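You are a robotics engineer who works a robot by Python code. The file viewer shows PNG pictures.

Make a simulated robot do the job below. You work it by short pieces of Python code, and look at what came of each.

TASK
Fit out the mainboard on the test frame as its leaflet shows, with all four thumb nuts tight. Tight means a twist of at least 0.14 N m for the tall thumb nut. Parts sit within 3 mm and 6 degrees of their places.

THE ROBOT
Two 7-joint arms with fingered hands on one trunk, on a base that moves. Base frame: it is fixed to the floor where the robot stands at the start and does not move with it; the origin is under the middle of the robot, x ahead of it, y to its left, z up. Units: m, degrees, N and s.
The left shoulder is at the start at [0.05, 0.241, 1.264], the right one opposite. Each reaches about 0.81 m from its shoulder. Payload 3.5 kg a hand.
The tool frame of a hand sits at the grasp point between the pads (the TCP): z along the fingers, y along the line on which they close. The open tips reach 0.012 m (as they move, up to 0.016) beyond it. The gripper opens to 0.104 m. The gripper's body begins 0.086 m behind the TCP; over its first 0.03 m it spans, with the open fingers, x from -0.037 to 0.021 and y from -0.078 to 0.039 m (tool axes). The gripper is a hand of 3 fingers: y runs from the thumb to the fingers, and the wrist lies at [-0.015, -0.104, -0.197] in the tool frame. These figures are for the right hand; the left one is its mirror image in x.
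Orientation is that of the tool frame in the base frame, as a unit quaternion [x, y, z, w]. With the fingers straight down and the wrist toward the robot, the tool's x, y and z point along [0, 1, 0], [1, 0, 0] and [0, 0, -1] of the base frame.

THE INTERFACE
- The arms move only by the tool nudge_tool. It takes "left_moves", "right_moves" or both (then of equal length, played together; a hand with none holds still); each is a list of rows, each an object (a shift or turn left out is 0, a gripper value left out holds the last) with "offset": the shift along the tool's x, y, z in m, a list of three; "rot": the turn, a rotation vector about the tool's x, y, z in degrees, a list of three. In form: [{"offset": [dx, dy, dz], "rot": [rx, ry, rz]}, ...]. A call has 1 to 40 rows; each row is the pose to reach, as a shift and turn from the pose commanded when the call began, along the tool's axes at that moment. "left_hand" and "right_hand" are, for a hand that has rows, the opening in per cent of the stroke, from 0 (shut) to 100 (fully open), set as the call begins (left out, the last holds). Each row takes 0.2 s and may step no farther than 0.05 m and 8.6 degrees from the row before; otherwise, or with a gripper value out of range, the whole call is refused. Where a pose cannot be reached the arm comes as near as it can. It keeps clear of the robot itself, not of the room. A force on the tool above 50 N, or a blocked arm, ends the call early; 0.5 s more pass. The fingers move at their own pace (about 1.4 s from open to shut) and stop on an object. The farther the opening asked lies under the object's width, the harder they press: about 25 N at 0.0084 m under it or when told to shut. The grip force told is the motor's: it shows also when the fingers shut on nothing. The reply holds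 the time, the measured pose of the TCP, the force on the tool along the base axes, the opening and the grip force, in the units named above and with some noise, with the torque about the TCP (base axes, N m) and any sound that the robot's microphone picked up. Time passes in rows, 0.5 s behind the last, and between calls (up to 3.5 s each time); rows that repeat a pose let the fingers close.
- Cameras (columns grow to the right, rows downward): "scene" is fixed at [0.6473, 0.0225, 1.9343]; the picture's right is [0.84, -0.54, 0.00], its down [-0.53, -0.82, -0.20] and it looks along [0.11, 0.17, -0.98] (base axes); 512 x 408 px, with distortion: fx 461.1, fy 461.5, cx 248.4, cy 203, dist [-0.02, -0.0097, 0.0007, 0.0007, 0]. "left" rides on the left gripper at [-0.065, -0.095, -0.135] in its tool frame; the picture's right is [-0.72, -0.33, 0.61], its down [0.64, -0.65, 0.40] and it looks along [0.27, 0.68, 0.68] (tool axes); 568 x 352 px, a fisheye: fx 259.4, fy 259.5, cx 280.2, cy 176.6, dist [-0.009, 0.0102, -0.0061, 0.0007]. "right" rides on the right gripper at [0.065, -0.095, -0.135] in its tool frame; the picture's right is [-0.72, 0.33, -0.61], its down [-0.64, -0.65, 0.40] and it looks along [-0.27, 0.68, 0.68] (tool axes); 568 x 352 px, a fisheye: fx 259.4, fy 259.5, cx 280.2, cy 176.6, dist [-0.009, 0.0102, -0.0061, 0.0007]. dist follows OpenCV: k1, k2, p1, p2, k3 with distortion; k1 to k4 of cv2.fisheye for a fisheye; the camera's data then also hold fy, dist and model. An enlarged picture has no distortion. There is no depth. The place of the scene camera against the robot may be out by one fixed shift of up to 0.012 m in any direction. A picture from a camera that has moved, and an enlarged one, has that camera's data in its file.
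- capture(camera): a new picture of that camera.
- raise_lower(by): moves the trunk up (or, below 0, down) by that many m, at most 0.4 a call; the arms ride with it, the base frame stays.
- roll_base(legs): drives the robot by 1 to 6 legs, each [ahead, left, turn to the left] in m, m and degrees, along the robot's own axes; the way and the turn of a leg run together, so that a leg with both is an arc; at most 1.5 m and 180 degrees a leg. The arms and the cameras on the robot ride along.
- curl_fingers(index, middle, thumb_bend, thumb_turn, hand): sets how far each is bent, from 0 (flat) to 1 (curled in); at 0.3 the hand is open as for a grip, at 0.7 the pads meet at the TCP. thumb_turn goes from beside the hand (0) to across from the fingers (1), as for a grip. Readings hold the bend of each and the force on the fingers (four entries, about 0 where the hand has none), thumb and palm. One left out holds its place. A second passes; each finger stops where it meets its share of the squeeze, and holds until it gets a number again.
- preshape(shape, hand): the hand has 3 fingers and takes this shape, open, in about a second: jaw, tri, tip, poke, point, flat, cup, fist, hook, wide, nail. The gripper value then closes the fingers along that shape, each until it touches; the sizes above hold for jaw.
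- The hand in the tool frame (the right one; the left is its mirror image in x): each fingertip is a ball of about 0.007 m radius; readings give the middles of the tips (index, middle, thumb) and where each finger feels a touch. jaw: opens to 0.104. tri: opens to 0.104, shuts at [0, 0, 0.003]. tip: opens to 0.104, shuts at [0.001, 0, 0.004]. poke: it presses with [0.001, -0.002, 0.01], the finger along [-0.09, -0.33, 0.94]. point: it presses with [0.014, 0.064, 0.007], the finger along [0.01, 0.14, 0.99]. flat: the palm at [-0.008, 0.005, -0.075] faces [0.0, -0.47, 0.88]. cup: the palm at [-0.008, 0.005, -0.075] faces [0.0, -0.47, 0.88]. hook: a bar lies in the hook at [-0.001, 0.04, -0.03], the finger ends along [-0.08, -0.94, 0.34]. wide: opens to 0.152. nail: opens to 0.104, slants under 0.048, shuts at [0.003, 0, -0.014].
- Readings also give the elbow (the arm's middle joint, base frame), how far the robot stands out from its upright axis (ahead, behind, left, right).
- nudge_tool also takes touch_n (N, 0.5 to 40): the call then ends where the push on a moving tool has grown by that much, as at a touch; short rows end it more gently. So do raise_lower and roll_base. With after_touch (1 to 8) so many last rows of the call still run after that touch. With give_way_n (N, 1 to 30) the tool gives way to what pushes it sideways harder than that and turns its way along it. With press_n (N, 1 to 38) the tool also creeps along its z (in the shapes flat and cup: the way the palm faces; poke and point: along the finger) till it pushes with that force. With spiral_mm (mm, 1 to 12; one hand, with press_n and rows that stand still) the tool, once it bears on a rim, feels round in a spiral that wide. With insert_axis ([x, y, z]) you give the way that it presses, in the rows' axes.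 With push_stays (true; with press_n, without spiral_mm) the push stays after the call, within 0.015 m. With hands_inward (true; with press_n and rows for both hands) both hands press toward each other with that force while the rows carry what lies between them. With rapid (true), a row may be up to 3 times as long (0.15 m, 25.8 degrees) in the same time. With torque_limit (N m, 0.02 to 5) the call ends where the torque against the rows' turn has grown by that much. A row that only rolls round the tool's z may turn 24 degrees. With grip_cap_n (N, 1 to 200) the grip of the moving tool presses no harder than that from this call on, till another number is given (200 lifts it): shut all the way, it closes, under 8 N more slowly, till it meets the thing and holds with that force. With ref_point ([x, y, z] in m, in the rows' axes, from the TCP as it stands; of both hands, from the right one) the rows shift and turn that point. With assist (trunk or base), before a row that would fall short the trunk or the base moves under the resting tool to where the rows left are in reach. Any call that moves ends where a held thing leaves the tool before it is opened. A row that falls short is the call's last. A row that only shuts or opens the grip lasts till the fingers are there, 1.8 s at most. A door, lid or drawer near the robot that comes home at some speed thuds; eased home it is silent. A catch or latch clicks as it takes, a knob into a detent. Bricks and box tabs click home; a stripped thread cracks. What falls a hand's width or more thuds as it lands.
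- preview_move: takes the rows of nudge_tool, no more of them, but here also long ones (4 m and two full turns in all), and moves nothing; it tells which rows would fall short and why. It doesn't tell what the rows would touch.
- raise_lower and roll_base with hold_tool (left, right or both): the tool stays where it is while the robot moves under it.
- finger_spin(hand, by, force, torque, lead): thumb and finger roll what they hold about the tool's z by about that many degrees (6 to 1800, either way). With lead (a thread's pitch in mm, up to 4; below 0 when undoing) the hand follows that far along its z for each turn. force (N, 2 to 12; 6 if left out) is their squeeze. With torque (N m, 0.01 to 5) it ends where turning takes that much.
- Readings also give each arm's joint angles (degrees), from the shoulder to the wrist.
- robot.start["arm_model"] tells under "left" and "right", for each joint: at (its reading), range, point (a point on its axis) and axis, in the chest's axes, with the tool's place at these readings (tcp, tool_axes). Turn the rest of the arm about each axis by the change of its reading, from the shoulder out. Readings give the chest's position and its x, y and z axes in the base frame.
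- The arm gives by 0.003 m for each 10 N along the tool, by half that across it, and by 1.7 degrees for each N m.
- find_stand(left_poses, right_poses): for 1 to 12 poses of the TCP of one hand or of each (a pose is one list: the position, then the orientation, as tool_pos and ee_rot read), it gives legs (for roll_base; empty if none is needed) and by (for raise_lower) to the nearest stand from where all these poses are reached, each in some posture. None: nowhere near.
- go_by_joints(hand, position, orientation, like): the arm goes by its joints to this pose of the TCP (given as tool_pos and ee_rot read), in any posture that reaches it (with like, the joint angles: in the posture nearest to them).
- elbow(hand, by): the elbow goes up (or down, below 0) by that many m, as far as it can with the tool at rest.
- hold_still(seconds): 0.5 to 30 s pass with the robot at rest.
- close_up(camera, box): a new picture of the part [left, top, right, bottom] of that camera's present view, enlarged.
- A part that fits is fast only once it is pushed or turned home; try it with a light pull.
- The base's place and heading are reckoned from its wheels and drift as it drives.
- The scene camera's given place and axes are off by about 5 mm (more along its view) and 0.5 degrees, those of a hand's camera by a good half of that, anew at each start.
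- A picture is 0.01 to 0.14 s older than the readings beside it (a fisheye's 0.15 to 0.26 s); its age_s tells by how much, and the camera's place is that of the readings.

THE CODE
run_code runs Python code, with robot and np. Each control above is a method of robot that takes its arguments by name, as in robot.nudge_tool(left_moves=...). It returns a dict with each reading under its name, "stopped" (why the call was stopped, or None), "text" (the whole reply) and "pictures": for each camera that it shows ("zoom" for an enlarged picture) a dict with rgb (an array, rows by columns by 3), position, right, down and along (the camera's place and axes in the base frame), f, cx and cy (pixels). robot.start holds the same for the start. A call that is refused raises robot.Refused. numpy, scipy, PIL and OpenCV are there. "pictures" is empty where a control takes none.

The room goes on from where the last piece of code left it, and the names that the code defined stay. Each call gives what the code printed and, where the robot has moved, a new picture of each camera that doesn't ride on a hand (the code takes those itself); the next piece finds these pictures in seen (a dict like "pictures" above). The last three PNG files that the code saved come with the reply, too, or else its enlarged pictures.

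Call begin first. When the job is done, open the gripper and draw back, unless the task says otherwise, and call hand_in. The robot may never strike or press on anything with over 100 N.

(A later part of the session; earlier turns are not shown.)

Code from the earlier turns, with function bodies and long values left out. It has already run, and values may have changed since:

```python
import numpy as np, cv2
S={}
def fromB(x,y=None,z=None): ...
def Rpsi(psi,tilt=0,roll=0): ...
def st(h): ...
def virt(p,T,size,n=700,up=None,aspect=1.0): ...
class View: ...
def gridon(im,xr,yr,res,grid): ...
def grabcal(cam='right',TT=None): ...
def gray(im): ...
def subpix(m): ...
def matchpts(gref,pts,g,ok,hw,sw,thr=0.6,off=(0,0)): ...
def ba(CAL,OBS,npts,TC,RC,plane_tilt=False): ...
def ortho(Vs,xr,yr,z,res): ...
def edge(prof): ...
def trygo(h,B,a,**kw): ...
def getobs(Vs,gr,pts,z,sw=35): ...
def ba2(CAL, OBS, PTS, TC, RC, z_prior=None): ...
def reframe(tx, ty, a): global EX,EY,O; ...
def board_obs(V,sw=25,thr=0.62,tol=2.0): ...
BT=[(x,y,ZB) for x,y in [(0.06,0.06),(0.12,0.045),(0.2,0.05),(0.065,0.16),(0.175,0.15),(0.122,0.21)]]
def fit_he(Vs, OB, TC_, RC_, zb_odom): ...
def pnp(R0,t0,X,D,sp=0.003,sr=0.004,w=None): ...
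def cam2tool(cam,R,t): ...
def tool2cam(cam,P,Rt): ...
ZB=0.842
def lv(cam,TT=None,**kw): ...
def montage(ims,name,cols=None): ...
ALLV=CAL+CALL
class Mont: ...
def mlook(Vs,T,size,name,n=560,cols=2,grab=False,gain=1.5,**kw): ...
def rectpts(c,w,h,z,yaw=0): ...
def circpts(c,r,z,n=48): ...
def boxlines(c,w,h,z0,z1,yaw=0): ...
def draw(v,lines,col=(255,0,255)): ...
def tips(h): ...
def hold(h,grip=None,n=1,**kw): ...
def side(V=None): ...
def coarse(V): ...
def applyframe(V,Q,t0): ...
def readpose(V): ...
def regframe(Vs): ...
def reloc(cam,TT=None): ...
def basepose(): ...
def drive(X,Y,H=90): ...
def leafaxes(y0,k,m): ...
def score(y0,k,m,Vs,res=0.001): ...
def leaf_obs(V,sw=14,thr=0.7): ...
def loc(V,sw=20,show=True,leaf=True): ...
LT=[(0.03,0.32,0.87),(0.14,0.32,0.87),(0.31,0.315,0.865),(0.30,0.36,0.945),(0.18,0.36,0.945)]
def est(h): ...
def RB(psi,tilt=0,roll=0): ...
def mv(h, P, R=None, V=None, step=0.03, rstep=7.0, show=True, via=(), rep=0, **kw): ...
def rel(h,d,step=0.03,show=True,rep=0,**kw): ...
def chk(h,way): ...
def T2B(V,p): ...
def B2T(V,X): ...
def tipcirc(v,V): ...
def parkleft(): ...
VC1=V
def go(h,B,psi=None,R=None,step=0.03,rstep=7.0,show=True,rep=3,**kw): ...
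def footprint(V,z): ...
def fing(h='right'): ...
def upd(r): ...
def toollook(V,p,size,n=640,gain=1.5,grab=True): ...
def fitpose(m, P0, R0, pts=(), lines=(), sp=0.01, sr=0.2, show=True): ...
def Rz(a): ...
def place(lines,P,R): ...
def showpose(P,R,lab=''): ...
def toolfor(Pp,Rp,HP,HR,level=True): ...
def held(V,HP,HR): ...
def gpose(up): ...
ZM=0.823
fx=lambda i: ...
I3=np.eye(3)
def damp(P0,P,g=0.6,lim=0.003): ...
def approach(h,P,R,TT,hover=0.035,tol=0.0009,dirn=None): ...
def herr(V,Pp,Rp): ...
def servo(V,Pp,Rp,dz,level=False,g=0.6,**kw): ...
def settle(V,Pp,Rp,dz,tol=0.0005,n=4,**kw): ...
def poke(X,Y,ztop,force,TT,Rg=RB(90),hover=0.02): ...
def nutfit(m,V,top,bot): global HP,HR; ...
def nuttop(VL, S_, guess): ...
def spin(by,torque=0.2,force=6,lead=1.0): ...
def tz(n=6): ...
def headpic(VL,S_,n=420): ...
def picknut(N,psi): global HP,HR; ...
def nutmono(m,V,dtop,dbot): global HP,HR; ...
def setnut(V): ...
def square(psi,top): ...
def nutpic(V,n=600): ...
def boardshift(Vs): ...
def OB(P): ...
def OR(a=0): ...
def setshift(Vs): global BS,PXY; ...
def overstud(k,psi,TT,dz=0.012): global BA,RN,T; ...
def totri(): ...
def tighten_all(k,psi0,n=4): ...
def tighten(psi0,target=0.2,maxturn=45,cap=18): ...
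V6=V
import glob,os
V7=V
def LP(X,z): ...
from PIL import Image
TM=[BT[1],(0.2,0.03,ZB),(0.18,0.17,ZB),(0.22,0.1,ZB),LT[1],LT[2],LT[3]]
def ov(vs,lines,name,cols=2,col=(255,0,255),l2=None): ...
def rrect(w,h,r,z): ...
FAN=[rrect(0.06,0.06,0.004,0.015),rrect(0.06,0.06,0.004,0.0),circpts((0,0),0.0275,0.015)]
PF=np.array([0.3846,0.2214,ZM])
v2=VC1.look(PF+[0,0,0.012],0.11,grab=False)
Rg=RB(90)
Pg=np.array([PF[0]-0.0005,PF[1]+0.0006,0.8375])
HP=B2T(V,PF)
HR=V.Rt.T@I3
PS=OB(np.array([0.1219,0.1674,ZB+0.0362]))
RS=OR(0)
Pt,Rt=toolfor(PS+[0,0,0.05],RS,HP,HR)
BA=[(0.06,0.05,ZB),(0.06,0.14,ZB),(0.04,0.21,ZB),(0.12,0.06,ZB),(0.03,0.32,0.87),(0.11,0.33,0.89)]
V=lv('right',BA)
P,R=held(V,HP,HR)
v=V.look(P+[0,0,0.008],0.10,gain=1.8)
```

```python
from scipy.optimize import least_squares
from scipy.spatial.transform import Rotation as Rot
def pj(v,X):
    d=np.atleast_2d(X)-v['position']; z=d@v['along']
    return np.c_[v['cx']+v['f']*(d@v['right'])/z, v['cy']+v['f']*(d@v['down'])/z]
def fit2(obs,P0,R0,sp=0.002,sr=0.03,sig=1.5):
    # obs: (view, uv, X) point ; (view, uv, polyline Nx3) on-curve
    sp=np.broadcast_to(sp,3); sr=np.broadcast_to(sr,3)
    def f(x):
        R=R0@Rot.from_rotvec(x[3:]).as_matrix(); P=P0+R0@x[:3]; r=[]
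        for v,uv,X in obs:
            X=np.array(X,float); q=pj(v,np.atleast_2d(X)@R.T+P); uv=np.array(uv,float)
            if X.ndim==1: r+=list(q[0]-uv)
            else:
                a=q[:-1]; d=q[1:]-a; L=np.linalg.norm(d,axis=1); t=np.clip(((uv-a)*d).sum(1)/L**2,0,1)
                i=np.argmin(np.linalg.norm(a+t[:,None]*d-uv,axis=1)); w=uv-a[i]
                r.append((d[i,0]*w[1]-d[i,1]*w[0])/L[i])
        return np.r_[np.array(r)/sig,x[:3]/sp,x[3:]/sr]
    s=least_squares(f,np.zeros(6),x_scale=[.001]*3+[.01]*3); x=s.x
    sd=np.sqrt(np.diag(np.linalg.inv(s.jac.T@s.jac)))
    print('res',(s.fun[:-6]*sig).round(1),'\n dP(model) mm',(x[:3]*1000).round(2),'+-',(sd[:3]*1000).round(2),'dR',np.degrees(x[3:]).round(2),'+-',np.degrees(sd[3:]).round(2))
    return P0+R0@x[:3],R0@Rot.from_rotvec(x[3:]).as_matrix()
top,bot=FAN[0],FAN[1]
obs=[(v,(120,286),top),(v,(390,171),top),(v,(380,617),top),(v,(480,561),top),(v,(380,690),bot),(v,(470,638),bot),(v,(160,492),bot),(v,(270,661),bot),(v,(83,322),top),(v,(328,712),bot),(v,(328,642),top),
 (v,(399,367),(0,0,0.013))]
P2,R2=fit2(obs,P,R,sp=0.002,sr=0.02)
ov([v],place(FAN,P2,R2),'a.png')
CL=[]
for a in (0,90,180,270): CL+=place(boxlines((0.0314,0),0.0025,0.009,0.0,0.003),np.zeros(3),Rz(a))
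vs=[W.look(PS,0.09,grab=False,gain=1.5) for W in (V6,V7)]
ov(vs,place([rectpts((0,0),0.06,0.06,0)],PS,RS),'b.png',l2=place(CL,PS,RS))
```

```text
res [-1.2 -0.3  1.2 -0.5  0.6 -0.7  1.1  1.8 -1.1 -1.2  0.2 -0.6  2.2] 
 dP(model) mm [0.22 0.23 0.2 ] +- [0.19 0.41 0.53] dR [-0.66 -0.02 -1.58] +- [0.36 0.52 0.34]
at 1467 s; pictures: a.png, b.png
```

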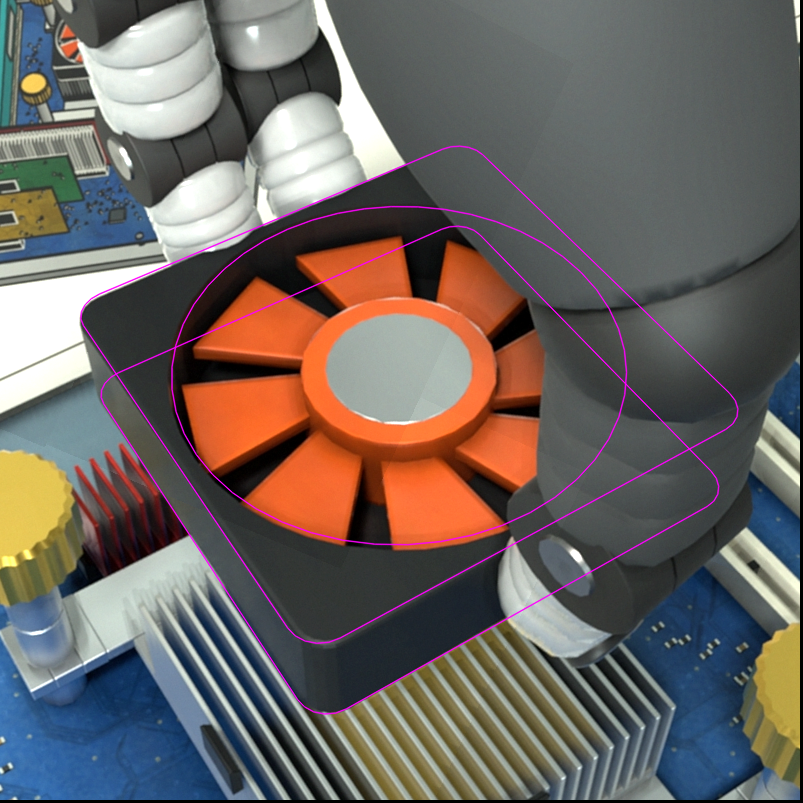

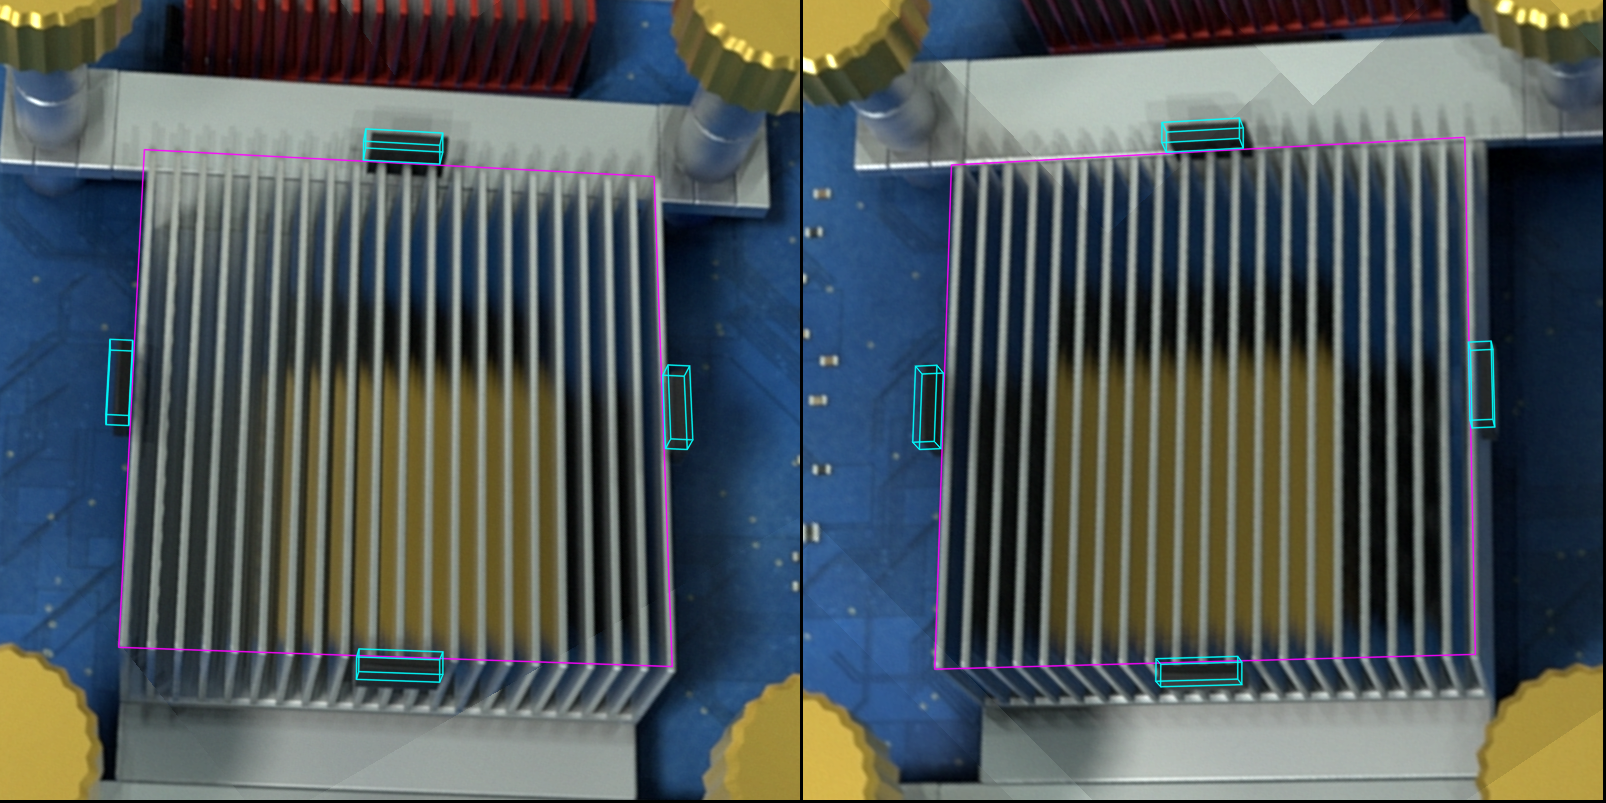

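```python
HP=B2T(V,P2); HR=V.Rt.T@R2
PS=OB(np.array([0.1219,0.1672,ZB+0.036]))
V=servo(V,PS,RS,0.025,step=0.01,g=1)
V=servo(V,PS,RS,0.007,step=0.005,touch_n=3)
V=settle(V,PS,RS,0.005,tol=0.0004,n=5)
P,R=held(V,HP,HR)
v=V.look(P+[0,0,0.004],0.10,gain=1.8)
ov([v],place(FAN,P,R),'a.png',l2=place(CL,PS,RS))
```

```text
held err [-0.75 -0.66 26.14] rot [-0.01 -0.03 -0.05] F [-0.8 -0.5  0.4] None True
held err [-1.52 -2.2   7.24] rot [ 0.03  0.02 -0.1 ] F [-0.2 -0.1 -0.1] None True
held err [-0.82 -1.02  5.3 ] rot [ 0.01  0.   -0.09] F [-0.   0.8 -0.8] None True
held err [0.38 0.16 4.93] rot [-0.02 -0.06  0.42] F [-0.4 -0.2 -0.3] None True
at 1471 s; pictures: scene, a.png
```

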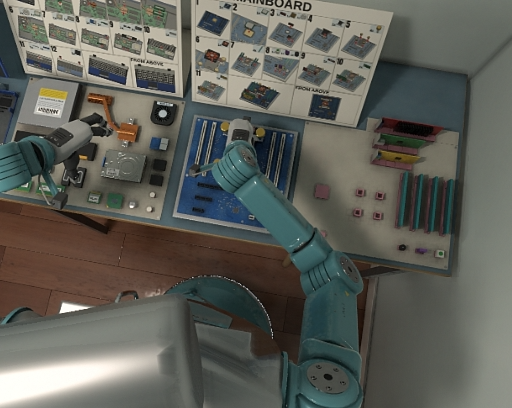

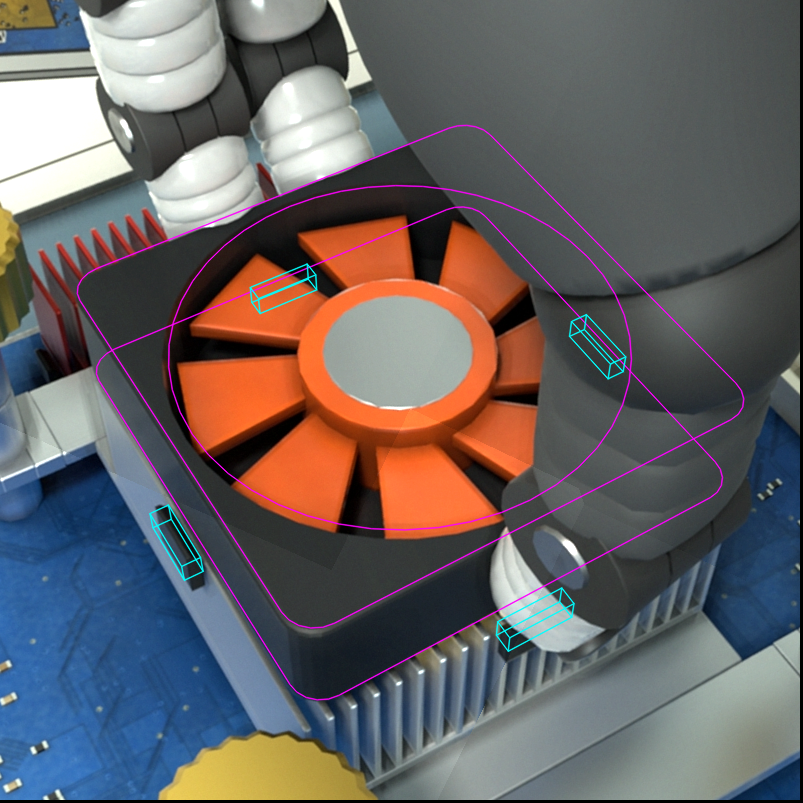

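```python
V=servo(V,PS,RS,0.002,step=0.001,touch_n=2.5,g=0.4)
hold('right',n=8,press_n=4); V=lv('right',BA,show=False); herr(V,PS,RS); fing()
P,R=held(V,HP,HR)
v=V.look(P+[0,0,0.004],0.10,gain=1.8)
ov([v],place(FAN,PS,RS),'a.png',l2=place(CL,PS,RS))
```

```text
held err [0.26 0.32 2.98] rot [-0.    0.04 -0.11] F [-0.1  0.7  0. ] None True
  >> heard: snap
held err [ 0.29 -0.08  0.45] rot [-0.09  0.07 -0.11] F [-0.2 -0.6  4. ] None True
jaw open 0.0538 grip 14.4 ff [8.3, 5.8, 0.1, 0.0, 14.7, 0.0] tips [[6.1, 34.0, 4.0], [-11.7, 35.1, 4.4], [0.7, -34.2, 3.8]] touch [[0.0065, 0.0297, 0.004], [-0.0107, 0.0301, 0.0035], [-0.0007, -0.0296, 0.0032]]
at 1474 s; pictures: scene, a.png
```

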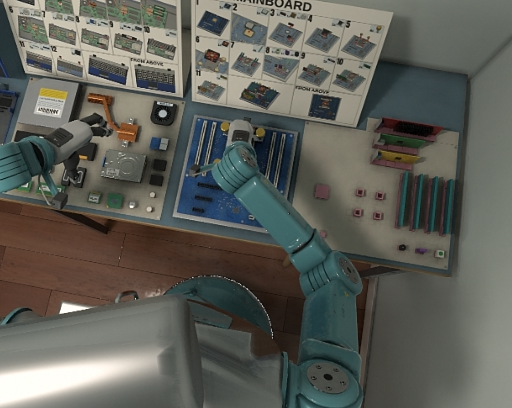

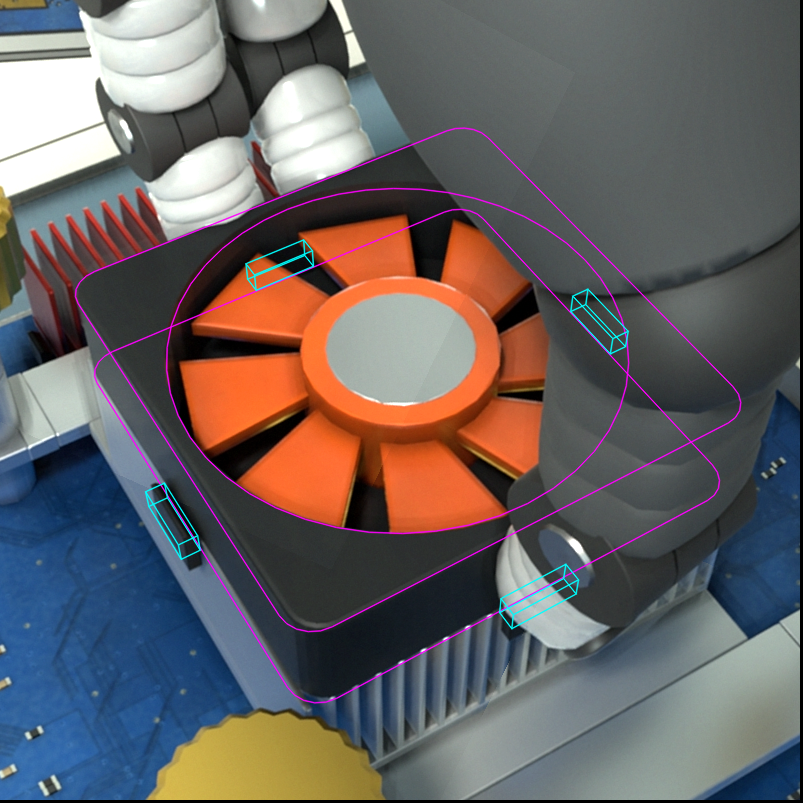

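```python
hold('right',72,n=3,grip_cap_n=200)
rel('right',(0,0,0.03),step=0.008,show=False)
rel('right',(0,-0.02,0.07),step=0.025,rep=3)
V=lv('right',BT+LT[:2]); V8=V
v=V.look(PS,0.13,gain=1.5)
ov([v],place(FAN,PS,RS),'a.png')
for i,W in enumerate(ALLV): print(i,W.cam,(W.P*1000).round(), [a for a in ['pos','C'] if hasattr(W,a)])
print([a for a in dir(V) if not a.startswith('__')])
```

```text
right B [122.6 147.9 989.5] psi 91.0 z [-0.001  0.019 -1.   ] F [ 0.3  0.3 -0.2] T [ 0.01 -0.   -0.01] open 0.0759 grip 0.0 q [47, 12, -51, 109, 11, -102, 53] elb [ 362.  -74. 1058.] stop None
loc right [252, 125] rms 0.20 sd [0.14 0.11 0.09] tcp [122.92 147.87 989.76] vs read [-0.1  0.2  0.2] rot [ 0.13 -0.06 -0.03]
0 right [217. 103. 960.] []
Traceback (most recent call last):
  File "code130", line 7, in <module>
    for i,W in enumerate(ALLV): print(i,W.cam,(W.P*1000).round(), [a for a in ['pos','C'] if hasattr(W,a)])
                                               ^^^
AttributeError: 'View' object has no attribute 'P'
at 1478 s; pictures: scene, a.png
```

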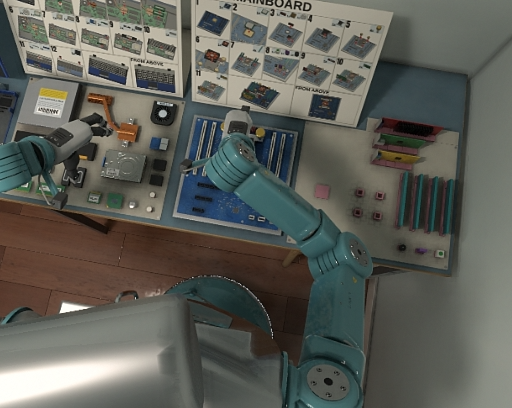

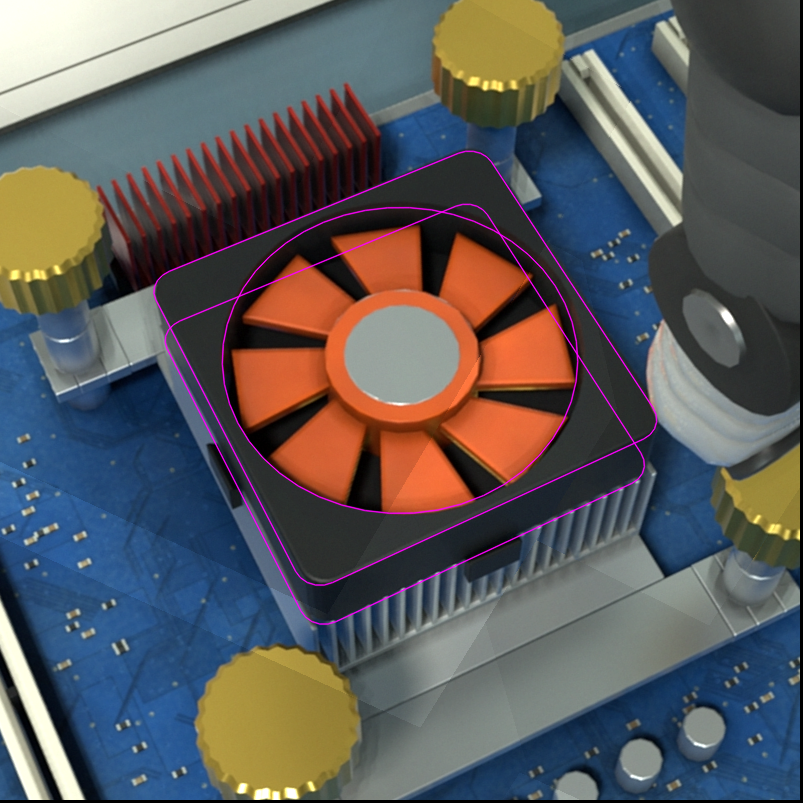

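```python
SL=[]
for (x,y) in [(0.10,0.17),(0.27,0.19)]:
    go('right',(x,y,0.97),psi=90,show=False)
    V=lv('right',BT+LT[:3]); SL.append(V)
    xs=0.034 if x<0.2 else 0.209
    for yy in (0.11,0.167,0.225): V.tile(np.array([xs,yy,ZB+0.007]),0.07)
def topm(Vs,xr,yr,z,res,name,grid=0.01,gain=1.3):
    ims=[]
    for W in Vs:
        W.top(xr,yr,z,res,'t.png',grid=grid,gain=gain); ims.append(np.array(Image.open('t.png').convert('RGB')))
    os.remove('t.png')
    Image.fromarray(np.concatenate(ims,1)).save(name)
topm([SL[0],V6,V8],(0.01,0.06),(0.09,0.25),ZB+0.0073,0.00014,'a.png',gain=1.0)
topm([SL[1],V6,V7],(0.185,0.235),(0.09,0.25),ZB+0.0073,0.00014,'b.png',gain=1.0)
```

```text
loc right [184, 89] rms 0.22 sd [0.11 0.12 0.09] tcp [100.38 171.07 971.93] vs read [ 0.  -0.7 -0.6] rot [-0.09  0.03  0.01]
loc right [214, 206] rms 0.19 sd [0.07 0.09 0.06] tcp [270.7  184.84 966.08] vs read [0.7 0.1 0.6] rot [-0.09  0.02 -0.08]
at 1481 s; pictures: scene, a.png, b.png
```

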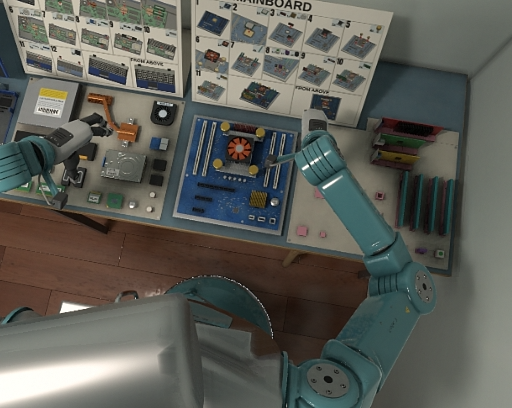

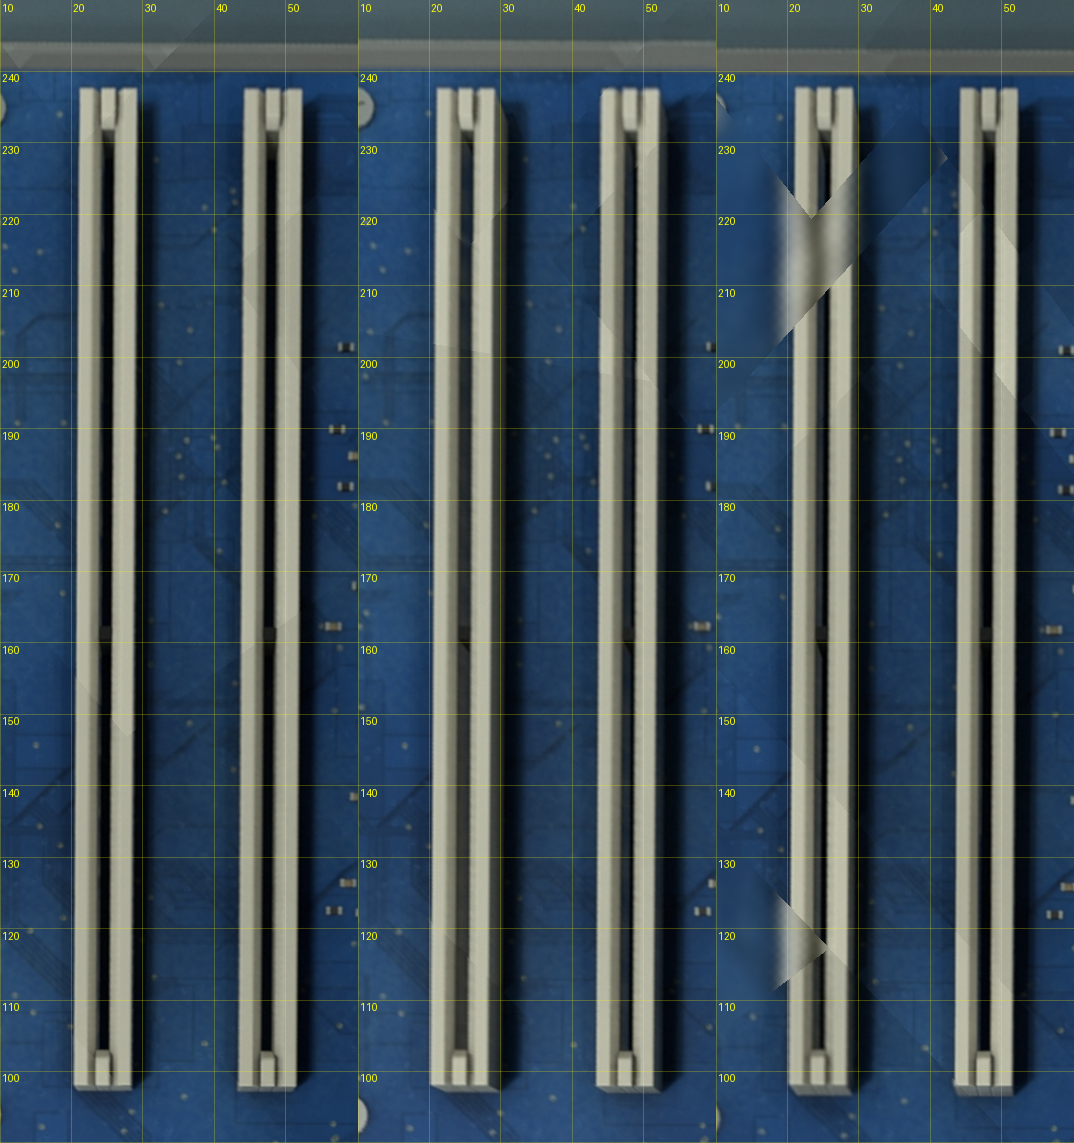

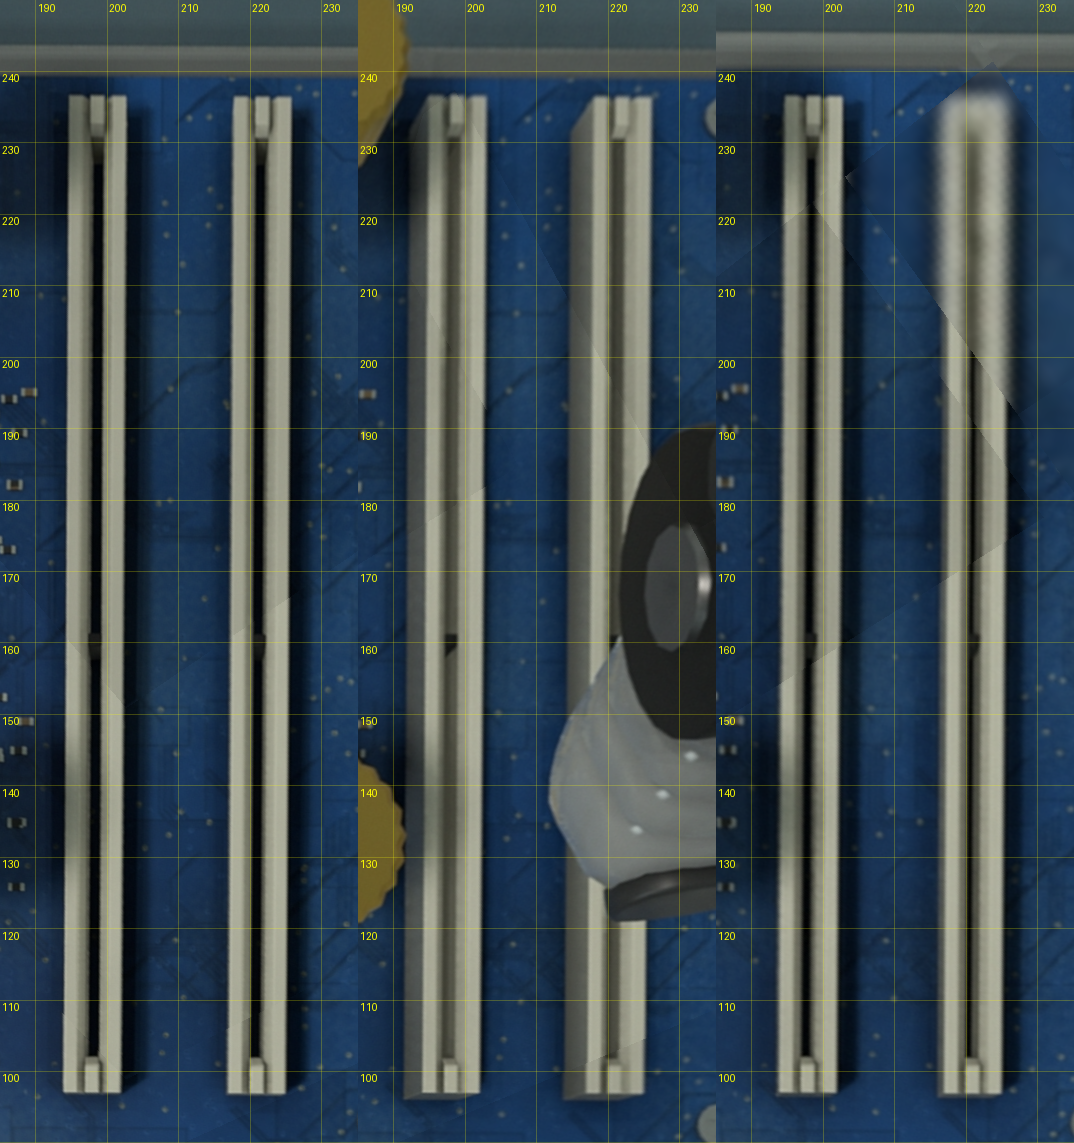

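```python
SLOT=[np.array(p) for p in [(0.02473,0.1679),(0.04783,0.16775),(0.1982,0.1668),(0.2213,0.1667)]]
print(basepose())
print(chk('right',[((0.45,0.10,0.99),(60,)),((0.50,0.10,0.99),(20,)),((0.526,0.123,0.95),(0,)),((0.526,0.123,0.856),(0,)),((0.633,0.123,0.9),(0,)),((0.633,0.123,0.856),(0,))]))
hold('right',30,n=1)
go('right',(0.43,0.08,0.99),psi=70)
V=lv('right',[LT[1],LT[2],LT[3],LT[4],(0.22,0.1,ZB),(0.22,0.2,ZB)]); RV=[V]
for x in (0.526,0.58,0.633):
    for y in (0.07,0.125,0.18): V.tile(np.array([x,y,0.845]),0.09)
V.look(np.array([0.57,0.12,0.845]),0.22,'a.png',n=1100)
```

```text
(array([ 0.0843, -0.3428]), np.float64(90.38652268787268))
True
right B [428.2  80.8 993.1] psi 70.4 z [ 0.002  0.002 -1.   ] F [ 0.2 -0.7  0.2] T [-0.05 -0.    0.02] open 0.0327 grip 0.0 q [20, 65, -21, 132, 35, -87, 65] elb [ 591. -225. 1141.] stop None
loc right [119, 360] rms 0.19 sd [0.13 0.16 0.17] tcp [427.82  81.96 992.84] vs read [-0.1  1.2 -0.5] rot [ 0.03 -0.06  0.  ]
at 1485 s; pictures: scene, a.png
```

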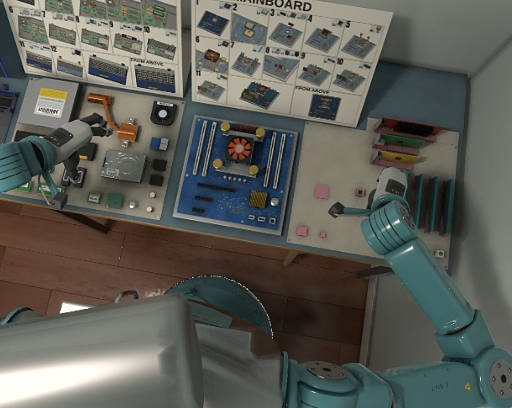

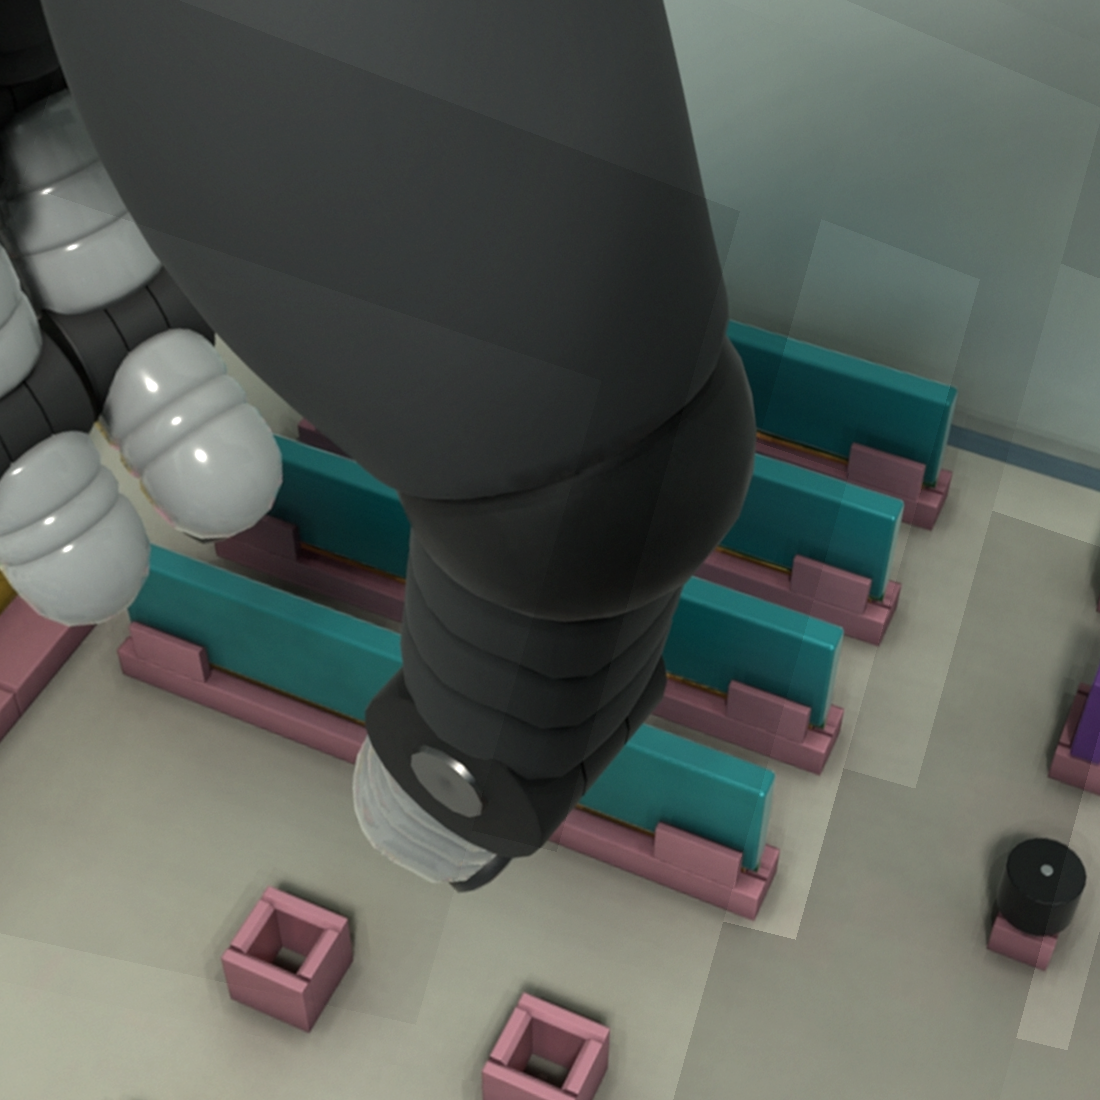

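```python
def pose7(B,psi,tilt=0,roll=0):
    return list(map(float,fromB(np.array(B))))+list(map(float,Rot.from_matrix(Rpsi(psi,tilt,roll)).as_quat()))
def fs(L):
    r=robot.find_stand(right_poses=[pose7(*p) for p in L]); print(r['text'][:400])
fs([((0.633,0.123,0.856),0),((0.526,0.123,0.856),0)])
fs([((0.025,0.168,0.87),0),((0.025,0.168,0.93),0)])
fs([((0.198,0.168,0.87),0),((0.198,0.168,0.93),0)])
fs([((0.198,0.168,0.87),0),((0.633,0.123,0.856),0)])
fs([((0.025,0.168,0.87),0),((0.526,0.123,0.856),0)])
import json
print(json.dumps(robot.start['arm_model']['right'],default=lambda o:np.round(o,4).tolist()))
print({k:S[k] for k in S if 'chest' in k or 'trunk' in k or 'stand' in k or 'base' in k})
```

```text
legs: []
by: -0.1
legs: [[0.075, 0.075, 0.0]]
by: -0.2
legs: []
by: -0.2
legs: []
by: -0.2
legs: [[0.075, 0.075, 0.0]]
by: -0.2
{"at": [34.96, 0.86, -30.27, 120.07, -2.97, -113.64, 28.95], "range": [[-66.0, 170.0], [-23.0, 147.0], [-147.0, 147.0], [2.0, 144.0], [-164.0, 164.0], [-115.0, 115.0], [-172.0, 172.0]], "point": [[0.02, -0.1735, 0.0], [0.02, -0.2405, 0.0], [0.0718, -0.2419, -0.0741], [0.2132, -0.2306, -0.2331], [0.2671, -0.1841, -0.1722], [0.3294, -0.1001, -0.0144], [0.3661, -0.1001, -0.0554]], "axis": [[0.0, -1.0, 0.0], [-0.8196, 0.0, -0.5729], [0.5729, -0.015, -0.8195], [0.4058, -0.8635, 0.2995], [0.3293, 0.4438, 0.8334], [0.3611, -0.8748, 0.3231], [0.6672, 0.0003, -0.7449]], "slides": [false, false, false, false, false, false, false], "tcp": [0.4502, -0.085, -0.2021], "tool_axes": [[-0.0005, 1.0, -0.0001], [0.9964, 0.0005, 0.0846], [0.0846, -0.0001, -0.9964]]}
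{'trunk travel left (down, up)': [-0.362, 0.392], 'stands out': [0.478, 0.24, 0.586, 0.586], 'chest position': [0.4569, 0.0029, 1.2674], 'chest axes': [[0.6596, 0.747, -0.0837], [-0.7496, 0.6619, 0.0001], [0.0554, 0.0627, 0.9965]]}
at 1485 s; pictures: scene
```

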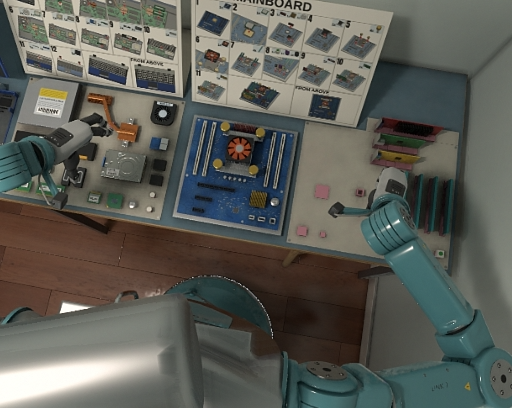

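```python
go('right',(0.38,0.12,0.99),psi=80)
drive(-0.10,-0.343)
upd(robot.hold_still(seconds=0.6))
V=reloc('right',BT+LT[:3]); STV=[V]
st('right'); st('left'); print(basepose())
print(chk('right',[((0.30,0.12,0.99),(40,)),((0.45,0.12,0.98),(0,)),((0.526,0.123,0.95),(0,)),((0.526,0.123,0.856),(0,)),((0.561,0.123,0.9),(0,)),((0.561,0.123,0.856),(0,)),((0.561,0.123,0.96),(0,)),((0.198,0.167,0.96),(0,)),((0.198,0.167,0.87),(0,)),((0.198,0.167,0.96),(0,)),((0.025,0.167,0.95),(0,)),((0.025,0.167,0.87),(0,))]))
```

```text
right B [380.7 122.6 992.1] psi 79.5 z [ 0.001 -0.002 -1.   ] F [ 0.3 -0.2  0.1] T [0.04 0.01 0.03] open 0.0327 grip 0.0 q [32, 54, -29, 125, 34, -88, 54] elb [ 555. -182. 1106.] stop None
base (array([-0.1002, -0.3407]), np.float64(90.5865226878727)) None
coarse 0.52 -0.5 3 -1
loc right [308, 190] rms 0.13 sd [0.1  0.08 0.07] tcp [198.07 121.22 991.34] vs read [ 1.8 -0.9  0.2] rot [ 0.01  0.03 -0.42]
frame moved [-0.9 -0.6] 0.42 resid [[0.0, 0.0, 0.2]]
right B [197.6 121.4 991.3] psi 79.6 z [ 0.001 -0.002 -1.   ] F [-0.2 -0.4 -0.4] T [0.   0.   0.05] open 0.0327 grip 0.1 q [31, 54, -29, 125, 34, -88, 54] elb [ 374. -182. 1107.] stop None
left B [-339.3   56.2 1039.9] psi 70.2 z [ 0.001  0.004 -1.   ] F [-0.8 -1.   0.4] T [-0.02 -0.03  0.01] open 0.1036 grip 0.0 q [73, 73, -73, 138, 56, -66, 49] elb [-625. -187. 1232.] stop None
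(array([-0.1013, -0.3405]), np.float64(90.66174048140684))
True
at 1489 s; pictures: scene, 3224_zoom.png, 3225_zoom.png, 3226_zoom.png
```

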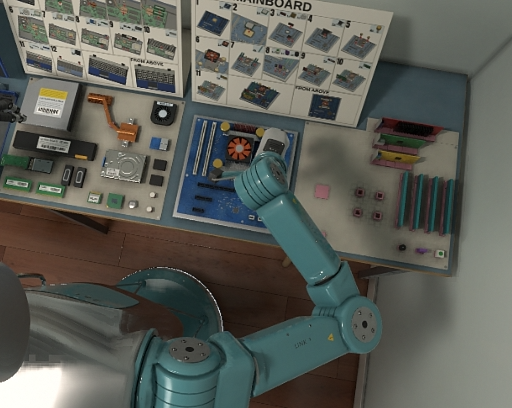

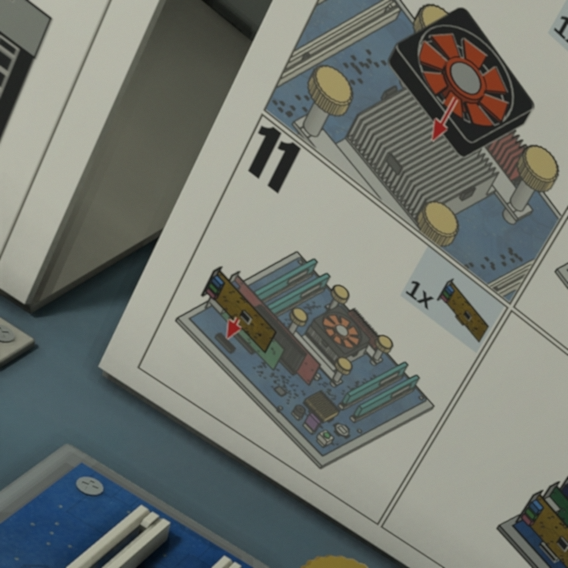

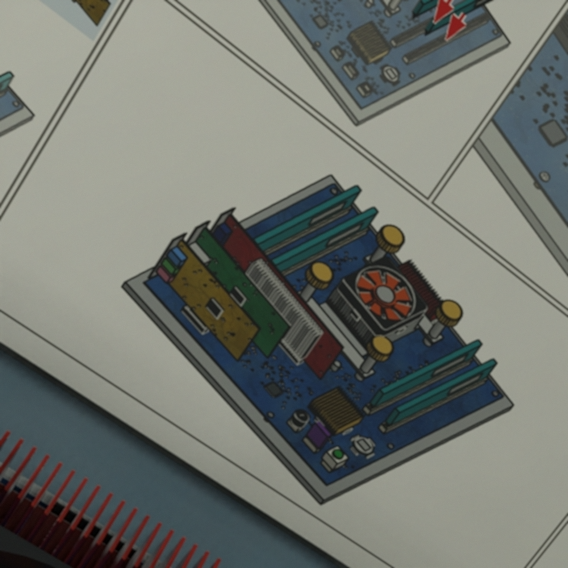

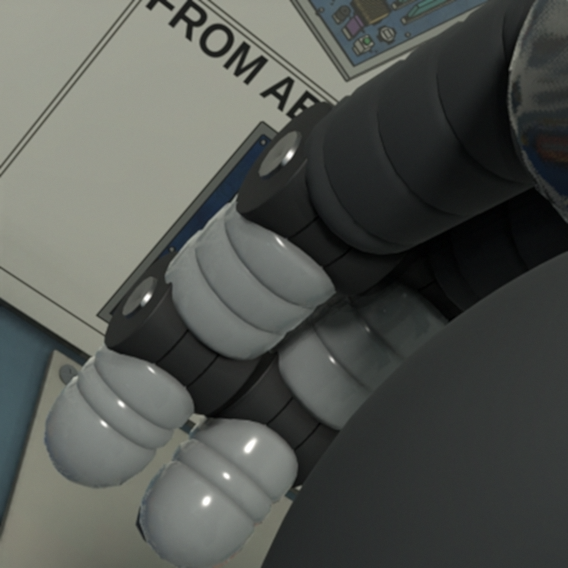

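```python
TR=[LT[1],LT[2],LT[3],LT[4],(0.22,0.1,ZB),(0.22,0.2,ZB)]
def tiles_ram(V):
    for x in (0.535,0.61):
        for y in (0.065,0.125,0.185): V.tile(np.array([x,y,0.845]),0.09)
go('right',(0.47,0.17,0.97),psi=75,show=False)
V=lv('right',TR); STV.append(V); RV.append(V); tiles_ram(V)
regframe(STV)
go('right',(0.47,0.16,0.98),psi=0)
V=est('right'); RV.append(V); tiles_ram(V)
go('right',(0.55,0.17,0.97),psi=0)
V=est('right'); RV.append(V); tiles_ram(V)
m=mlook(RV,np.array([0.575,0.122,0.848]),0.21,'a.png',n=800,gain=1.3)
```

```text
loc right [15, 288] rms 0.18 sd [0.16 0.22 0.18] tcp [471.79 172.05 971.64] vs read [1.8 0.6 0.9] rot [ 0.07  0.06 -0.1 ]
frame moved [-0.8 -0.5] 0.03 resid [[-0.9, -0.4, 0.2], [0.9, 0.4, 0.9]]
right B [468.1 159.  979. ] psi 0.1 z [-0.002 -0.004 -1.   ] F [0.8 0.2 0. ] T [ 0.04  0.02 -0.01] open 0.0327 grip 0.1 q [46, 50, -24, 75, 16, -103, 85] elb [ 358. -135. 1128.] stop None
right B [552.5 167.5 973.4] psi -0.1 z [ 0.002 -0.001 -1.   ] F [ 0.1 -0.4 -0.2] T [-0.04 -0.03 -0.03] open 0.0329 grip 0.0 q [55, 49, -25, 52, 14, -88, 74] elb [ 356. -113. 1152.] stop None
at 1496 s; pictures: scene, a.png
```

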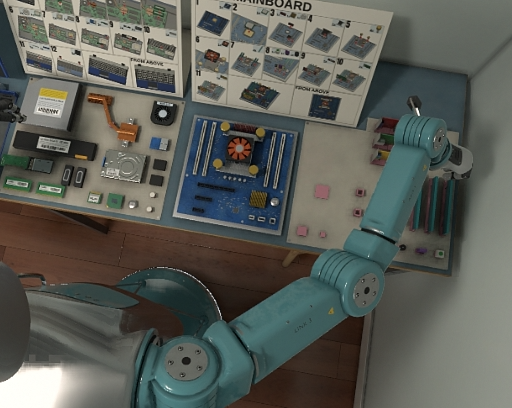

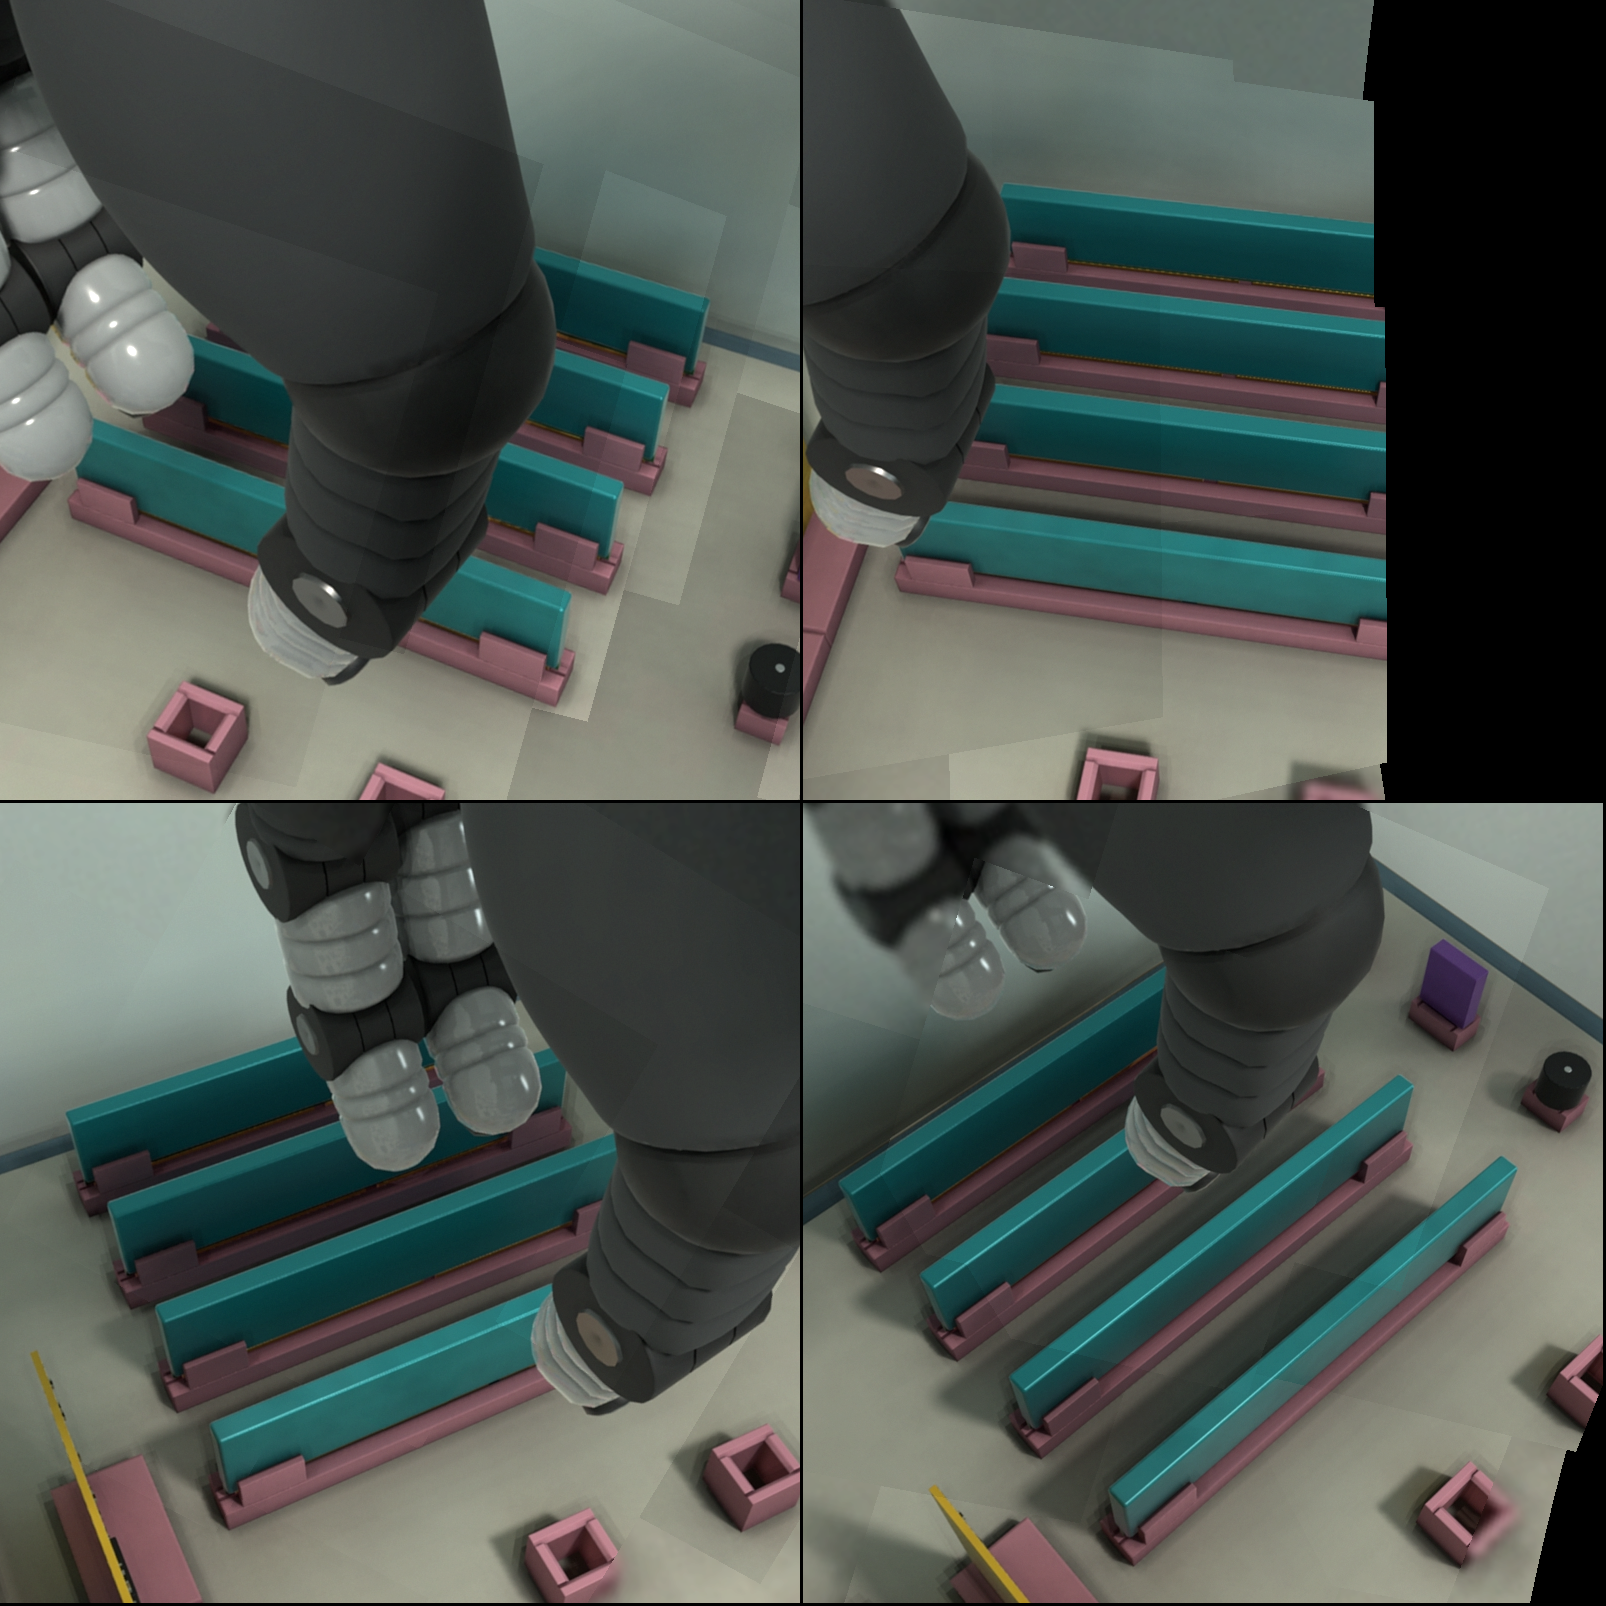

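```python
m.tri((219,1440),(1126,1503),lab='1 back'); m.tri((563,601),(1516,1168),lab='1 front')
m.tri((165,1321),(1025,1391),lab='2 back'); m.tri((616,490),(1413,1086),lab='2 front')
m.tri((117,1216),(933,1288),lab='3 back'); m.tri((74,1123),(851,1192),(1003,194),lab='4 back')
for p in [(563,601),(616,490),(662,392),(703,305)]: print((m.onz(p,0.8585)*1000).round(1))
for p in [(1245,283),(1228,376),(1211,481)]: print('notch',(m.onz(p,0.8315)*1000).round(1))
vs=[RV[3].look(np.array([0.526,0.185,0.843]),0.06,grab=False,gain=1.6),RV[2].look(np.array([0.526,0.185,0.843]),0.06,grab=False,gain=1.6),RV[0].look(np.array([0.526,0.062,0.843]),0.06,grab=False,gain=1.6),RV[1].look(np.array([0.56,0.12,0.835]),0.1,grab=False,gain=1.8)]
m2=Mont(vs,'a.png')
```

```text
1 back [525.02 190.51 855.17] h 13.2 [0.7 0.7]
1 front [524.7   58.81 857.87] h 15.9 [0.7 0.7]
2 back [561.07 190.54 854.91] h 12.9 [0.4 0.4]
2 front [560.53  58.69 857.77] h 15.8 [0.7 0.7]
3 back [598.19 190.43 853.91] h 11.9 [0.3 0.3]
4 back [635.02 190.21 854.34] h 12.3 [0.8 0.6 0.4]
[525.   58.5 858.5]
[560.7  58.4 858.5]
[596.4  58.5 858.5]
[632.2  58.5 858.5]
notch [632.2 117.8 831.5]
notch [596.4 118.  831.5]
notch [560.8 117.5 831.5]
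at 1496 s; pictures: a.png
```

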